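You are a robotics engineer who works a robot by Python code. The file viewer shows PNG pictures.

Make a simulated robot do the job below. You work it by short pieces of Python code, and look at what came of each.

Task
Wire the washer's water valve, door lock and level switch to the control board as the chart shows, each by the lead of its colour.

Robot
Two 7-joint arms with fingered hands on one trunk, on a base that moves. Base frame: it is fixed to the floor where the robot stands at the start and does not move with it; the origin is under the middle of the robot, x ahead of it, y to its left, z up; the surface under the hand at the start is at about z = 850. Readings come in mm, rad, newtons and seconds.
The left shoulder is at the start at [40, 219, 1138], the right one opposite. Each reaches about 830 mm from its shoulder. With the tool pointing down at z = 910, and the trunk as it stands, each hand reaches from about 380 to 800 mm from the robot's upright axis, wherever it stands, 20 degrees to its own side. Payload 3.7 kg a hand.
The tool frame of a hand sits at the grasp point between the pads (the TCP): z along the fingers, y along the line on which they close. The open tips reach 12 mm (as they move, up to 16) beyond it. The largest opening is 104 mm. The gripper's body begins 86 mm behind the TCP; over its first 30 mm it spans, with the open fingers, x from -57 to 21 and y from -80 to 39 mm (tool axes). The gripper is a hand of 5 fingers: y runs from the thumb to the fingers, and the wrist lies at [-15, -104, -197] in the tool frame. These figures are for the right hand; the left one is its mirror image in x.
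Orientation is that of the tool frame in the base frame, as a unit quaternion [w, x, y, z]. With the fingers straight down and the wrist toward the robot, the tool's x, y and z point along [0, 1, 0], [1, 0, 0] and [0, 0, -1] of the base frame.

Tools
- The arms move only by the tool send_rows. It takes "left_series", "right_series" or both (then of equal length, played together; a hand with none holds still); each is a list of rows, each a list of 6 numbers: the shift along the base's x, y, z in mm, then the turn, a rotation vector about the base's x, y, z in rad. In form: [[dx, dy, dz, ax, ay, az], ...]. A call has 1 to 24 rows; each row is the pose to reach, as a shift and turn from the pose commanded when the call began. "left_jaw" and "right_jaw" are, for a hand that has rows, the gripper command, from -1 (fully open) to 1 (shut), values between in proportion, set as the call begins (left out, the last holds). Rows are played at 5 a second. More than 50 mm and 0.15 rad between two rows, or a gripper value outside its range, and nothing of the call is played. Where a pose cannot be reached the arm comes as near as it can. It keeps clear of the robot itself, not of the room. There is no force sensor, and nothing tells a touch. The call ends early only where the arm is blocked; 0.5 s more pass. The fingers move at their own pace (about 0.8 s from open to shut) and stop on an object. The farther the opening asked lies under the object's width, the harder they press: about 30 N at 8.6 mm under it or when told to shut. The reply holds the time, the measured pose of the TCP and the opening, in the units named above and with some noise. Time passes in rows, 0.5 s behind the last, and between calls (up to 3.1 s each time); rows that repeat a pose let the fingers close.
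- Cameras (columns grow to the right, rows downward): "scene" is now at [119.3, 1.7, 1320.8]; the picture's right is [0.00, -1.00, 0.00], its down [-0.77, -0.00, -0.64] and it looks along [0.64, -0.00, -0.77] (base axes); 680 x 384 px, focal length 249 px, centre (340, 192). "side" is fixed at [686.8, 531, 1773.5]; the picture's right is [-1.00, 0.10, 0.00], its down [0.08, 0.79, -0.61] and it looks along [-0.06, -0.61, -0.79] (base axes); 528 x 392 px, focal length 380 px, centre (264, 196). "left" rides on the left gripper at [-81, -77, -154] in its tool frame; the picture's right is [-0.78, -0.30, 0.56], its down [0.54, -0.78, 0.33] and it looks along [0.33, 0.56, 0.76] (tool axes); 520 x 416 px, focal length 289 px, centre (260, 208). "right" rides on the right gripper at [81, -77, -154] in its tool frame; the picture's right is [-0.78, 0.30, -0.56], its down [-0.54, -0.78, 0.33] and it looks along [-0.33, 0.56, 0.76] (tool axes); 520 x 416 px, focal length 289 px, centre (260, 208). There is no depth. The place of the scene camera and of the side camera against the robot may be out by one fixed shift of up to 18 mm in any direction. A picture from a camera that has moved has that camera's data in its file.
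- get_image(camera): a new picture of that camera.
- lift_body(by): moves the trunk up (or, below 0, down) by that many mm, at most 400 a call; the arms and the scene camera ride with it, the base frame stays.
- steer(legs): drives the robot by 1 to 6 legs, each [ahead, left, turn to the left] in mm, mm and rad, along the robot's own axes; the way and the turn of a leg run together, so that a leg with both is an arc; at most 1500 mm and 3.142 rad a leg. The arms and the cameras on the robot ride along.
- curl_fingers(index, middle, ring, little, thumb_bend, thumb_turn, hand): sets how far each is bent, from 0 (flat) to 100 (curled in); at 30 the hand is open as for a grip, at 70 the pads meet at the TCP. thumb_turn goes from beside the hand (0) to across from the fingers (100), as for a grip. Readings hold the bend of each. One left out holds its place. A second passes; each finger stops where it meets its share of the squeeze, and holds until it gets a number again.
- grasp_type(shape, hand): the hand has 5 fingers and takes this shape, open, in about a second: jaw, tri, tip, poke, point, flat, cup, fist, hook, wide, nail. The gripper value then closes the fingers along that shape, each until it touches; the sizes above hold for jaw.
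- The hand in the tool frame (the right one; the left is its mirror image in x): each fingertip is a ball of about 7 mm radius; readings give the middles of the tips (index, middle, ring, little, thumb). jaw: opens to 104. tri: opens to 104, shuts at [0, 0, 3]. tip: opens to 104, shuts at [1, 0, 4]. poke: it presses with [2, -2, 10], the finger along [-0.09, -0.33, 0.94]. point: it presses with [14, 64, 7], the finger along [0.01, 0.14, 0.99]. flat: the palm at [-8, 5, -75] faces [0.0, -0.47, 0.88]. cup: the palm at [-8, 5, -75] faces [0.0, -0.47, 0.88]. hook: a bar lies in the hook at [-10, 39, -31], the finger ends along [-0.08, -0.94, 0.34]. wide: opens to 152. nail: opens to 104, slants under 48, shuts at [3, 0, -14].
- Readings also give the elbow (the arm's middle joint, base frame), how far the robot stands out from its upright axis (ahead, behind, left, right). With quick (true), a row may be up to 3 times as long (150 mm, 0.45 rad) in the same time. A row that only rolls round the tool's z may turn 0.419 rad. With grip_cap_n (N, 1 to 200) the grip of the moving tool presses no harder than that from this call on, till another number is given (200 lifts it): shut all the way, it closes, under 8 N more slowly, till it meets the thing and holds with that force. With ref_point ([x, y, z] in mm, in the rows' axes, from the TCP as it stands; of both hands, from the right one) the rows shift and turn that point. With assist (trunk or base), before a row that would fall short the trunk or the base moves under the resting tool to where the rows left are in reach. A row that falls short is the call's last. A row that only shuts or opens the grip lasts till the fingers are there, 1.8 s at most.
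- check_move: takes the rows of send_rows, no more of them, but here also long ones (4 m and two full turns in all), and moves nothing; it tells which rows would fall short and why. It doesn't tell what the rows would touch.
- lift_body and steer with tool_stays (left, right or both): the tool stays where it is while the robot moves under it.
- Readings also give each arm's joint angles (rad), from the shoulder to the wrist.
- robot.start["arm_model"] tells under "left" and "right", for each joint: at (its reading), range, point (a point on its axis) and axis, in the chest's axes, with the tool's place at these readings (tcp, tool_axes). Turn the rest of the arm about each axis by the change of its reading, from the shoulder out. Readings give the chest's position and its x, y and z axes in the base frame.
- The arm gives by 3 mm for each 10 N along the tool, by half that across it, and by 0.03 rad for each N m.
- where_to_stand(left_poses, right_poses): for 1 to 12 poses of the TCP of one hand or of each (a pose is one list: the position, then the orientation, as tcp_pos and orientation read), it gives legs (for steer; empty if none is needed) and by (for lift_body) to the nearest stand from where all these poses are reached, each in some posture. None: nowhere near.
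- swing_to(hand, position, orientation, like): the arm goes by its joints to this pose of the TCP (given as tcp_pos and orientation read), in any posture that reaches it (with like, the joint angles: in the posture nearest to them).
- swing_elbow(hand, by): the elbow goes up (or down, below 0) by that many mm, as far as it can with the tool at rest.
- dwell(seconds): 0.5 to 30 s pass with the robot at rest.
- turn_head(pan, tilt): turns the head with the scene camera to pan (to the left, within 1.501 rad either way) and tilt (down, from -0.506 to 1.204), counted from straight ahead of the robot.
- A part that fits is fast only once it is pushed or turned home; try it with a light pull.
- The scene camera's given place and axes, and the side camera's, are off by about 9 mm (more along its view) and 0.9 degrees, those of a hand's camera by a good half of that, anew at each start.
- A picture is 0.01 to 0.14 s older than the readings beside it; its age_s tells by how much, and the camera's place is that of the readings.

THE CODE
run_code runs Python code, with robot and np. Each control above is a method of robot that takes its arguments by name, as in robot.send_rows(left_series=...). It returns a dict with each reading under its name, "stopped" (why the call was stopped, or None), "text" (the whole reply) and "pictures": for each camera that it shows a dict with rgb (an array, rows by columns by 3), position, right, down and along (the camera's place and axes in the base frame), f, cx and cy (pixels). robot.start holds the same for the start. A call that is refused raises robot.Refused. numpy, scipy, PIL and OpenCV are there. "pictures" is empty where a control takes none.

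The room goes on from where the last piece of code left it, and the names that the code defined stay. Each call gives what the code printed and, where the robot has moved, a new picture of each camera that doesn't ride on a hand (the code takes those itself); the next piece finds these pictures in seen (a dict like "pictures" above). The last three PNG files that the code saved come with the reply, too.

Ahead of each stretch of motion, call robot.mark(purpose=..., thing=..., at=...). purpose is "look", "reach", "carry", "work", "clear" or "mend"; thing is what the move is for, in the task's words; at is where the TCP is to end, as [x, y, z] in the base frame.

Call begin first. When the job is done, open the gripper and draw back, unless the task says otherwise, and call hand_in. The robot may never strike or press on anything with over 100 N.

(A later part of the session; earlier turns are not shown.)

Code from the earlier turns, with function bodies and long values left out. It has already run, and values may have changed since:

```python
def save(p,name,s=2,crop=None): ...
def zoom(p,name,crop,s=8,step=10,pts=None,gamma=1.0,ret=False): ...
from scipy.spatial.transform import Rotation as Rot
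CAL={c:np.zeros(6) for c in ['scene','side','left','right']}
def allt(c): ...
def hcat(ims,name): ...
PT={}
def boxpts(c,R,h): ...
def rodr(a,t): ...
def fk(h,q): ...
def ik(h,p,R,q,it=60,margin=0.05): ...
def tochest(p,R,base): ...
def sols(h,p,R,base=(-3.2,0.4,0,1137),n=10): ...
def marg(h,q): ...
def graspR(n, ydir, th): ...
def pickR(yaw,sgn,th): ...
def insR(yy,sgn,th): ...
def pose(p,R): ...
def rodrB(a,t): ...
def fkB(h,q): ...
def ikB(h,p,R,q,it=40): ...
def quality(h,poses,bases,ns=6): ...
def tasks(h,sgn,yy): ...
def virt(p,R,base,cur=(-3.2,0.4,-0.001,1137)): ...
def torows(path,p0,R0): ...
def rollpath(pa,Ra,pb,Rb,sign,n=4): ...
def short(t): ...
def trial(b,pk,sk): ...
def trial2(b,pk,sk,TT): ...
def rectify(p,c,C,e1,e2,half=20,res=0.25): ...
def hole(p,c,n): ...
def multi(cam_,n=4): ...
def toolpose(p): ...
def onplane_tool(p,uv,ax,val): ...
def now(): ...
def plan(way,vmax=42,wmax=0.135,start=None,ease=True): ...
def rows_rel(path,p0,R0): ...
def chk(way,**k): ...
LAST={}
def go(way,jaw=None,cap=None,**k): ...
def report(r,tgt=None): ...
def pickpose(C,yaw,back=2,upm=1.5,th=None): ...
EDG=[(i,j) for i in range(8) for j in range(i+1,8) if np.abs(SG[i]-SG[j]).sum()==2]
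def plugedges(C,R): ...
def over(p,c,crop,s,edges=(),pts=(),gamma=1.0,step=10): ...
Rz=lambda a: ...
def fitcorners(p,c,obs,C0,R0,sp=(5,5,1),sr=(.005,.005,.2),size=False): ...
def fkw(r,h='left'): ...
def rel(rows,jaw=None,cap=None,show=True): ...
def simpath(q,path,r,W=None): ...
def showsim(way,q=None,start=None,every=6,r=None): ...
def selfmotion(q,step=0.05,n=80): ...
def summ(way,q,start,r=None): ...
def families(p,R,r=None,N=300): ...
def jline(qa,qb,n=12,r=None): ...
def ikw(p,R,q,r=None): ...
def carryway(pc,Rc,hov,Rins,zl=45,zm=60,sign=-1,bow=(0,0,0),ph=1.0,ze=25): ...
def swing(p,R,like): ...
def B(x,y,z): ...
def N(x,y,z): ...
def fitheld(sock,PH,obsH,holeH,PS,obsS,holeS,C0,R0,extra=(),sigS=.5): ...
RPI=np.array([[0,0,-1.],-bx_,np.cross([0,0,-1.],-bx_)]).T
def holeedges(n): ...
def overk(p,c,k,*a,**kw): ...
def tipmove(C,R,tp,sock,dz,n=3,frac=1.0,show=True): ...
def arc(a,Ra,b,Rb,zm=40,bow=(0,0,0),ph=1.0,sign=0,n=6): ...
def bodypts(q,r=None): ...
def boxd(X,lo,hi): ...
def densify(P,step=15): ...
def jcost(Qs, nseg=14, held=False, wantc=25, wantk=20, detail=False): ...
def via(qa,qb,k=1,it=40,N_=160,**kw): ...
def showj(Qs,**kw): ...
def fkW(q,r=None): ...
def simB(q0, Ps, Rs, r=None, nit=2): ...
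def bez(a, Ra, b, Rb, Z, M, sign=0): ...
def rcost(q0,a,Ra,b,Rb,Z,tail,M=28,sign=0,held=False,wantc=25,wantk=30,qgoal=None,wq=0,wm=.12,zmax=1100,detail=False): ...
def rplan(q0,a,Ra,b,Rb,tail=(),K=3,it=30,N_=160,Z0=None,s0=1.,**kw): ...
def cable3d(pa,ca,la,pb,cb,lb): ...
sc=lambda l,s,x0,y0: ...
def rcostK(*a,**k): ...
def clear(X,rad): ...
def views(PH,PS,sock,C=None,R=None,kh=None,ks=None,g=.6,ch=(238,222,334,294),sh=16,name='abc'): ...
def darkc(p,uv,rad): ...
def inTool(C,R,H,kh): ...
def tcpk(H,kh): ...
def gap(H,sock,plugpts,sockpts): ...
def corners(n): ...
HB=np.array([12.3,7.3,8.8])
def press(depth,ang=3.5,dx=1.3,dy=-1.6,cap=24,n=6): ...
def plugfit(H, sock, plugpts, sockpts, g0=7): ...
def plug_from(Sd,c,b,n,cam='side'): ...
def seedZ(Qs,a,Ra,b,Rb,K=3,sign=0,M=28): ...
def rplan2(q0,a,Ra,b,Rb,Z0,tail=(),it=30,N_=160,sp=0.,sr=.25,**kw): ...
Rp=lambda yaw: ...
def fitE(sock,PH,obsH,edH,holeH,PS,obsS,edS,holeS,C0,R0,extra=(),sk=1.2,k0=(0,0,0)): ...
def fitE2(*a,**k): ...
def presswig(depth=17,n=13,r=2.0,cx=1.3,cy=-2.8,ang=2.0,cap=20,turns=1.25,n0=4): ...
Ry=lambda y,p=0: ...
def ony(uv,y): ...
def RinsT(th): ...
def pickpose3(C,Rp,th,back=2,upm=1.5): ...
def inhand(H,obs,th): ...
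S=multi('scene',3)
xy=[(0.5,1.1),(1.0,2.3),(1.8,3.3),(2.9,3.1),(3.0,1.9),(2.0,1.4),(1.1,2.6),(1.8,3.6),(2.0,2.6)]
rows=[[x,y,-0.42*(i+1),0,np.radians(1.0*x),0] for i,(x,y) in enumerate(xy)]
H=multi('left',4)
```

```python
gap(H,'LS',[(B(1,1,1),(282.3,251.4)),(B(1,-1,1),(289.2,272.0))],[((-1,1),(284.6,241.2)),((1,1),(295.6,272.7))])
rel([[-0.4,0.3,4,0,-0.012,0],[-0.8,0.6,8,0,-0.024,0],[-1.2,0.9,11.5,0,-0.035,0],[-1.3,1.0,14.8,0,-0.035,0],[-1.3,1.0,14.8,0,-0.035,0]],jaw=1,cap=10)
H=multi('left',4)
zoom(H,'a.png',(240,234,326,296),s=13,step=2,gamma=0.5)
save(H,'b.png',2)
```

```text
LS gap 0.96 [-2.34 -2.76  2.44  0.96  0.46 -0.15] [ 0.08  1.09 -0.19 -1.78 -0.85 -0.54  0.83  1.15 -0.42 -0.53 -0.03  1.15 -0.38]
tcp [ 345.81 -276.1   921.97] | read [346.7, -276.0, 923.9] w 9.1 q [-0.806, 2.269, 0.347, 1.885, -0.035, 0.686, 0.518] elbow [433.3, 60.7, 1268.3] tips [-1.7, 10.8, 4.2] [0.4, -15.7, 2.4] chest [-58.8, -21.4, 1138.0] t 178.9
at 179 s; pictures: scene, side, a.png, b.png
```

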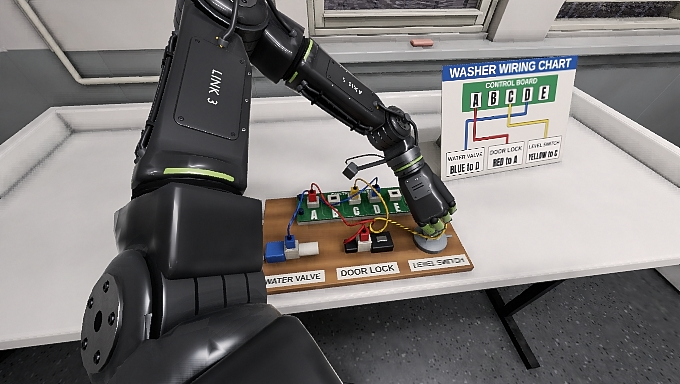

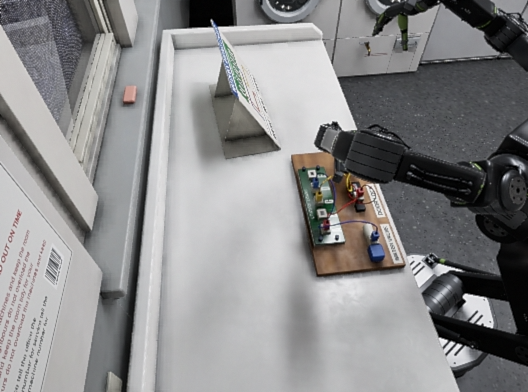

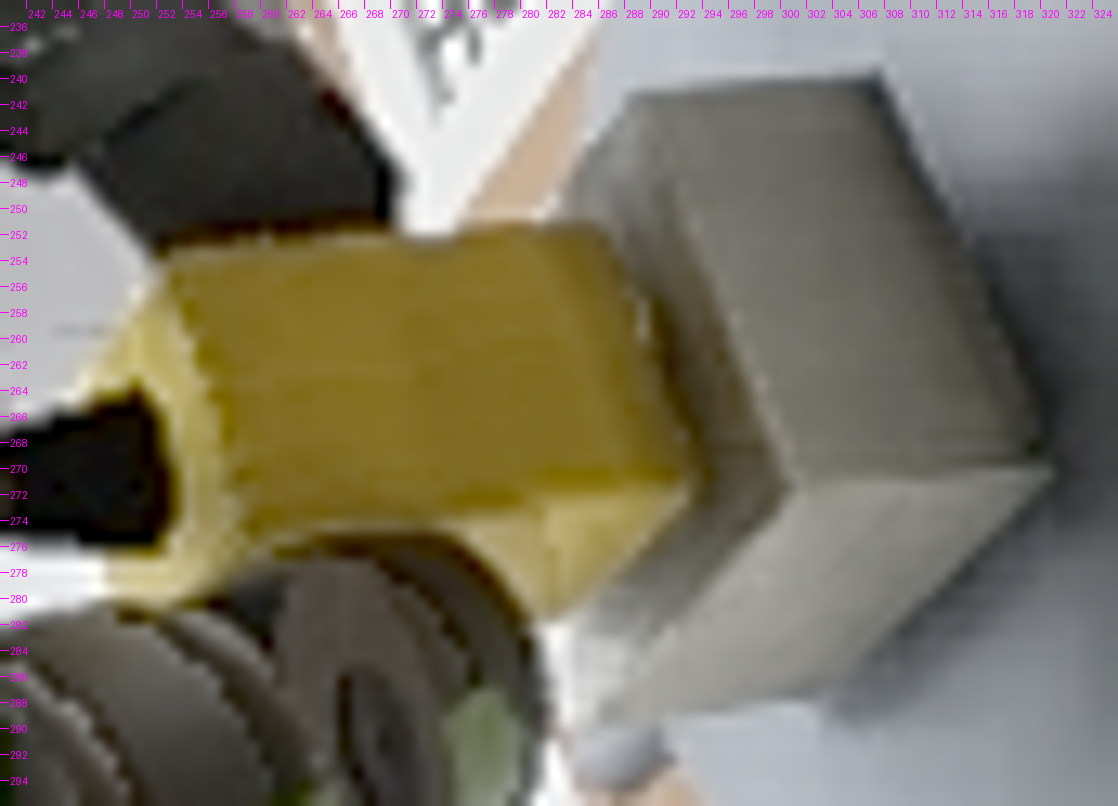

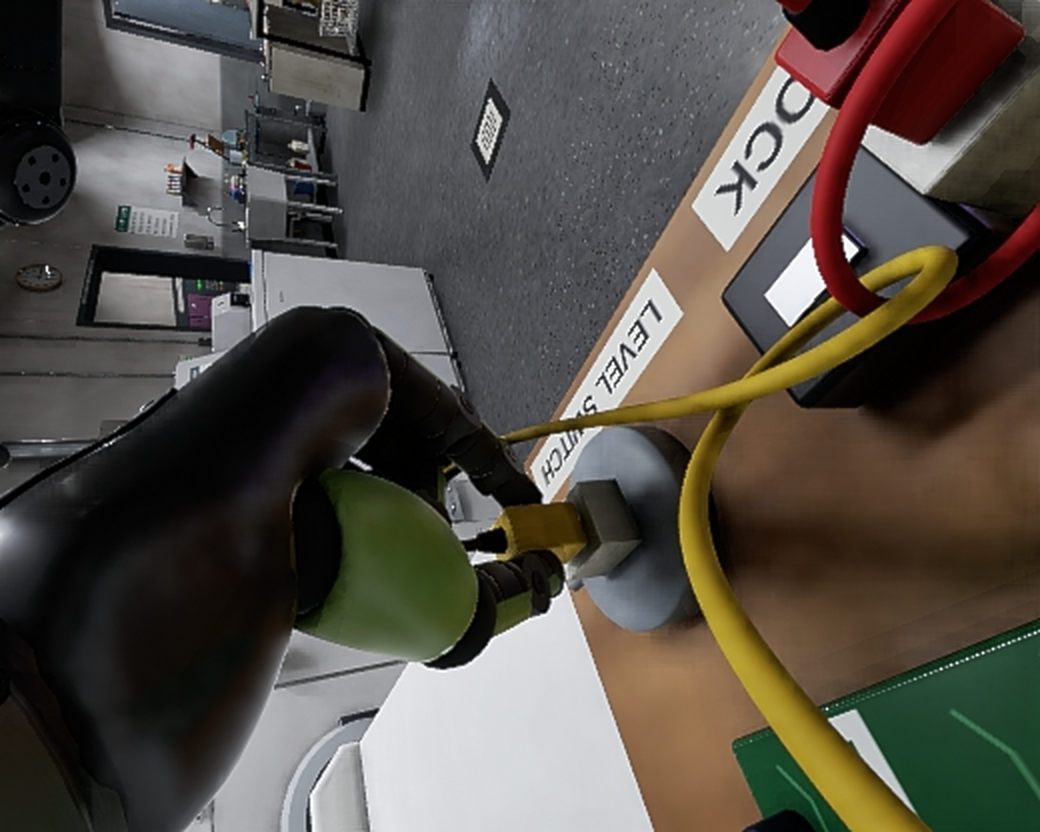

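```python
pc,Rc=now(); q=np.array(LAST['left_joint angles'])
rx=lambda a: Rot.from_rotvec([np.radians(a),0,0]).as_matrix()@Rc
p1=[(pc+[0,0,-1.5],Rc),(pc+[0,4,3],Rc),(pc+[0,14,14],Rc),(pc+[2,26,32],Rc),(pc+[7,37,56],rx(-1.5)),(pc+[14,46,80],rx(-3.5))]
p2=[(pc+[40,75,130],rx(-9)),(pc+[70,125,175],rx(-14))]
print(summ(p1[1:]+p2,q,(pc,Rc)))
st,pth=plan(p2,start=p1[-1])
ck=robot.check_move(left_series=rows_rel(p1+pth,pc,Rc)); print(ck['text'][:80])
if 'every row' in ck['text']:
    robot.mark(purpose='clear',thing='yellow lead plug in the level switch',at=list(map(float,p2[-1][0])))
    r=robot.send_rows(left_series=rows_rel(p1,pc,Rc),left_jaw=0.42,grip_cap_n=10); LAST.update(r); report(r); print(r['stopped'])
    H=multi('left',3); S=multi('scene',2)
    save(H,'a.png',2); zoom(S,'b.png',(260,140,480,290),s=5,step=10,gamma=0.8)
```

```text
('ok', 'minm 0.32 endm 0.55 dq 0.10', 'minelb 1268', 'q', array([ 0.29,  2.01, -0.33,  1.86, -0.14,  1.22,  0.58]), 'elb', array([ 376.,  241., 1268.]))
every row is in reach
left fingertips at the last pose, as now bent (base frame)
tcp [ 361.81 -229.84 1000.69] | read [362.2, -231.4, 1001.0] w 31.1 q [-0.393, 2.145, 0.131, 1.967, -0.106, 0.855, 0.604] elbow [411.0, 141.2, 1292.0] tips [0.7, 21.8, 3.9] [0.3, -22.8, 3.3] chest [-59.7, -20.7, 1137.8] t 180.6
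None
at 181 s; pictures: scene, side, a.png, b.png
```

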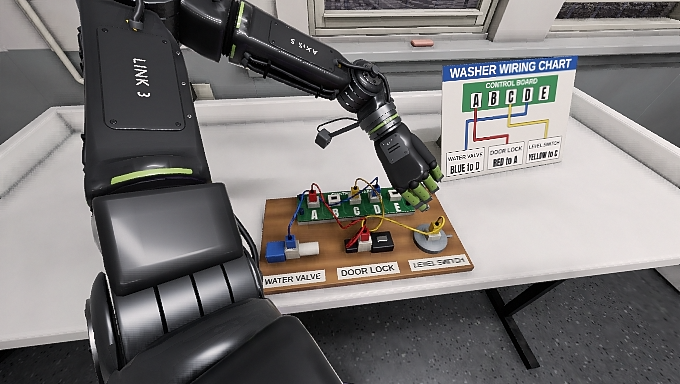

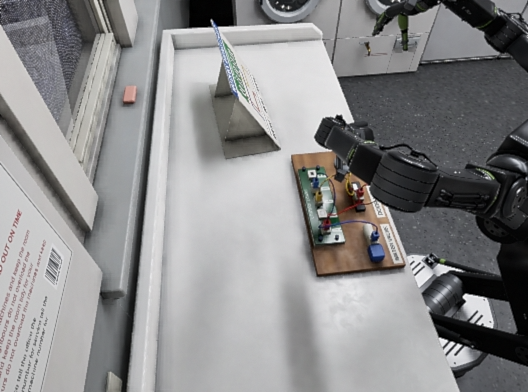

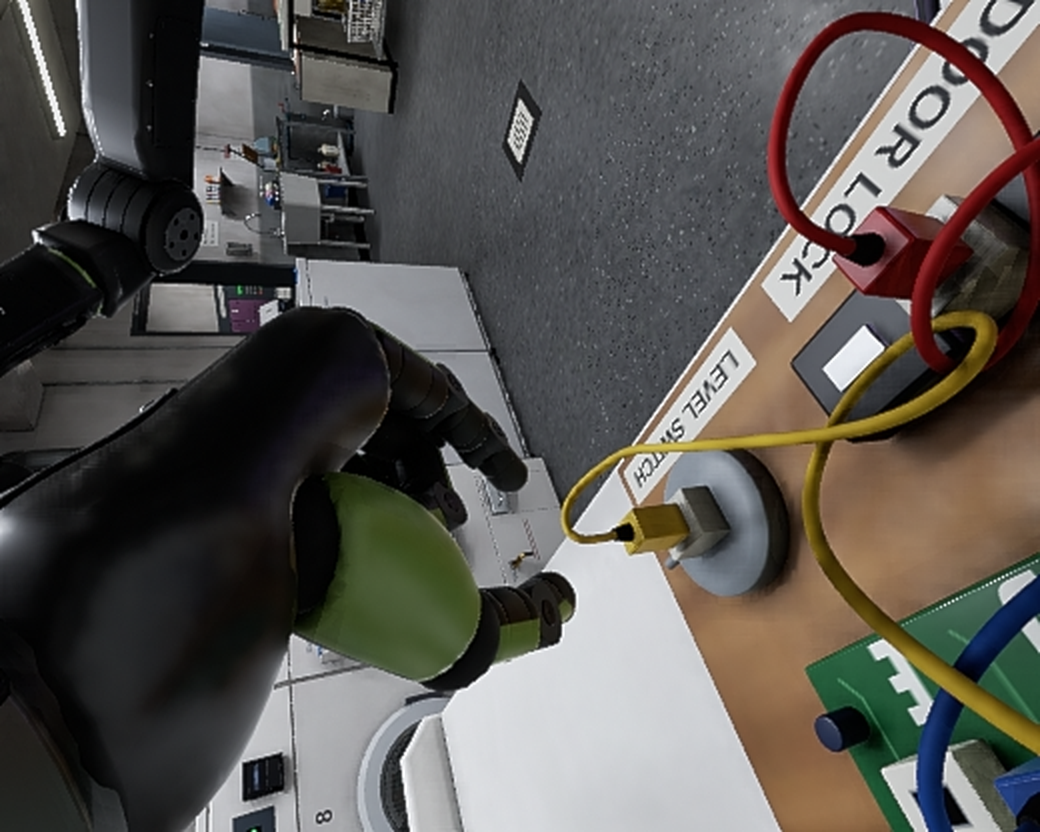

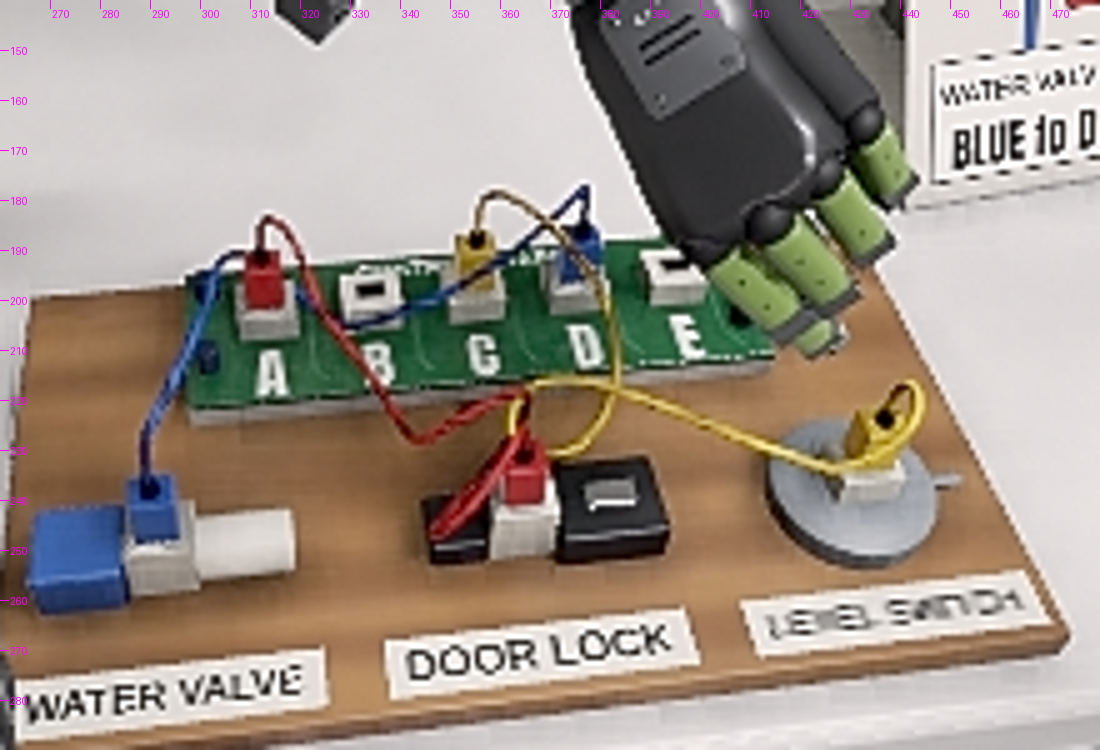

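```python
r=robot.send_rows(left_series=rows_rel(pth,*p1[-1]),left_jaw=-1.0); LAST.update(r); report(r); print(r['stopped'])
H=multi('left',4); S=multi('scene',6); Sd=multi('side',4)
E=[]
for s in ('A','C','D','WV','DL','LS'):
    Cc=PT[s]+[0,0,HB[0]+1.1]; b=boxpts(Cc,RPI,HB); E+=[(b[i],b[j]) for i,j in EDG]
zoom(S,'a.png',(255,160,480,295),s=6,step=10,gamma=0.85)
hcat([overk(S,'scene',CAL['scene'],(275,170,455,260),8,E,gamma=.85)],'b.png')
save(H,'c.png',2)
```

```text
tcp [ 417.94 -150.75 1097.4 ] | read [418.3, -151.8, 1098.8] w 96.5 q [0.29, 2.018, -0.325, 1.859, -0.141, 1.22, 0.581] elbow [371.3, 243.1, 1269.7] tips [0.3, 57.0, 2.8] [0.0, -59.7, 0.4] chest [-59.8, -20.4, 1137.8] t 182.1
None
at 184 s; pictures: scene, side, a.png, b.png, c.png
```

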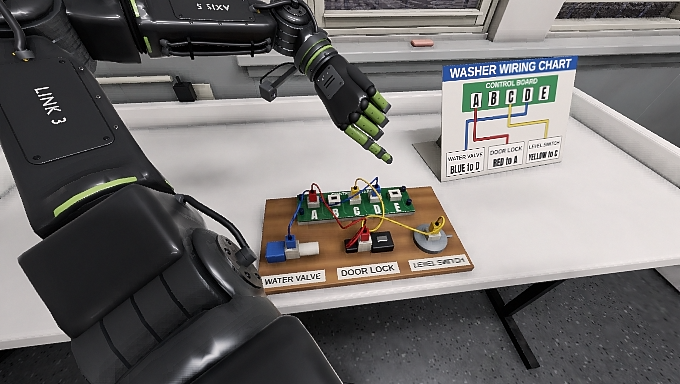

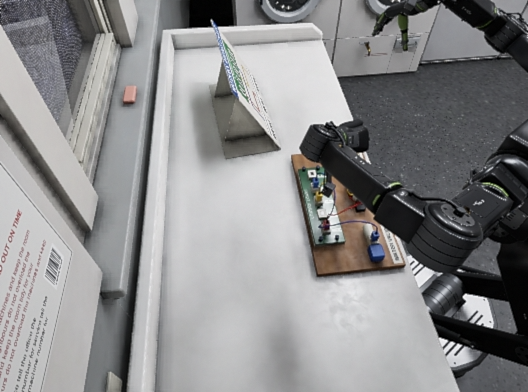

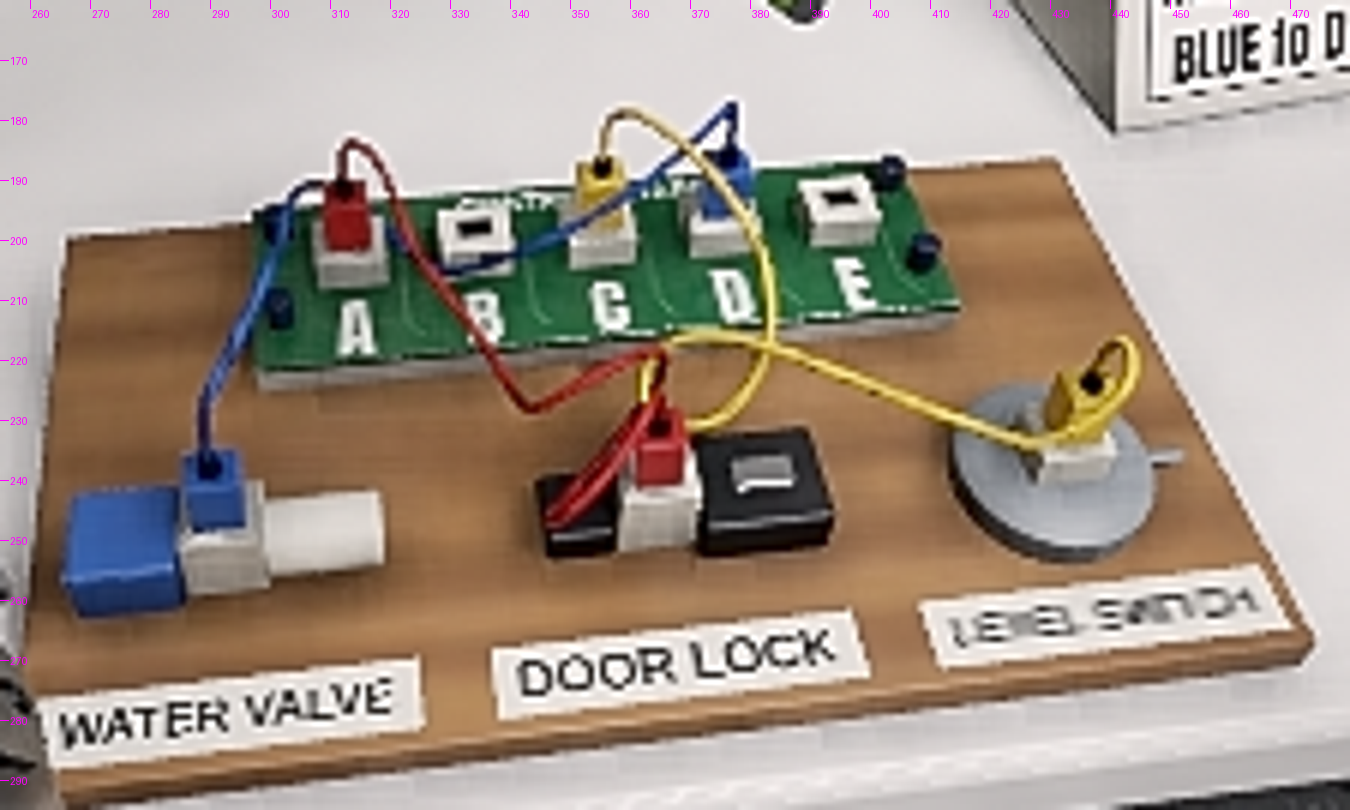

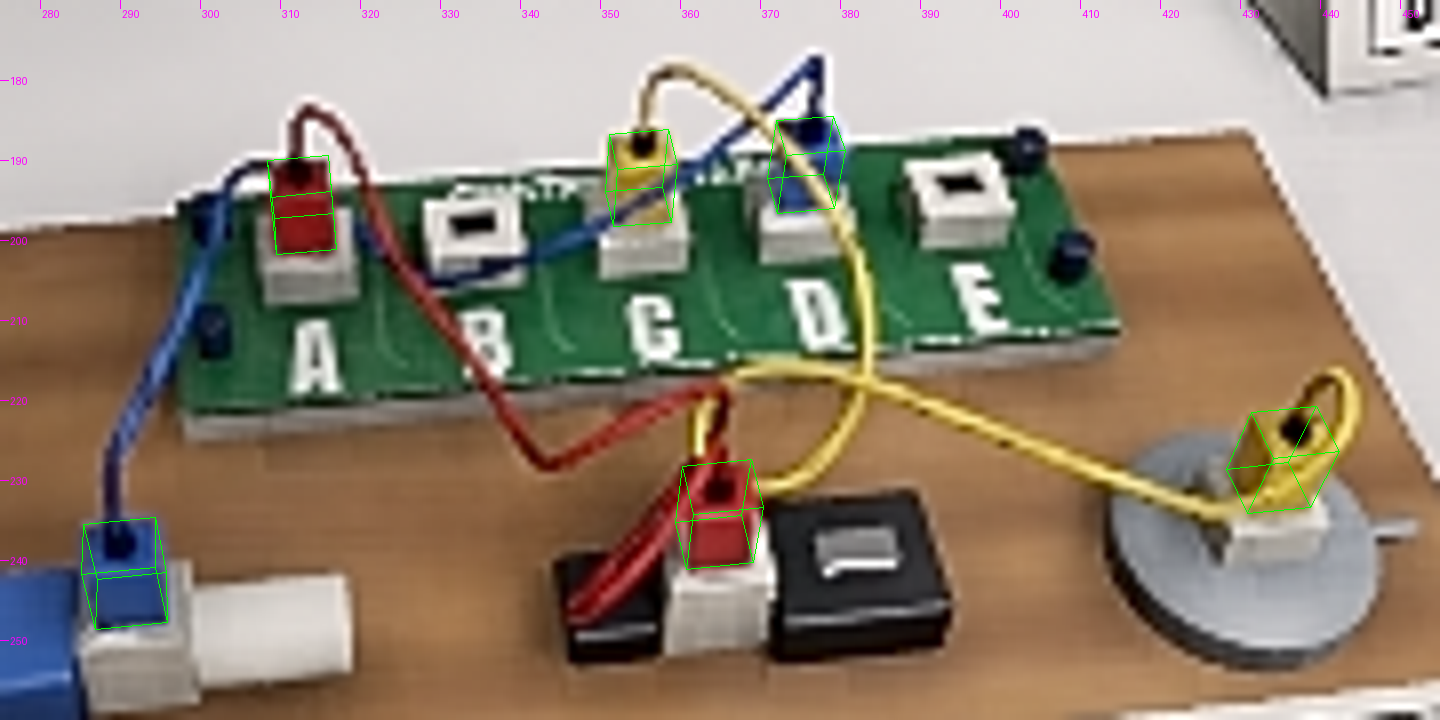

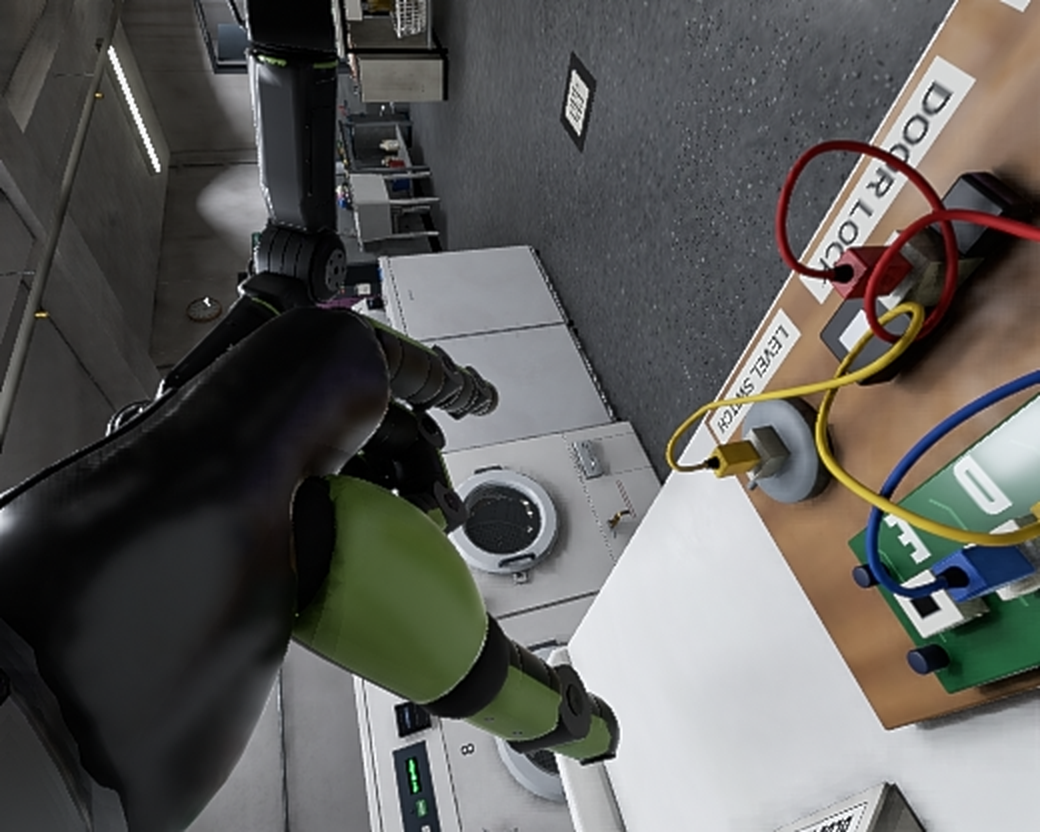

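Request:
hand_in()

```text
Handed in.
```

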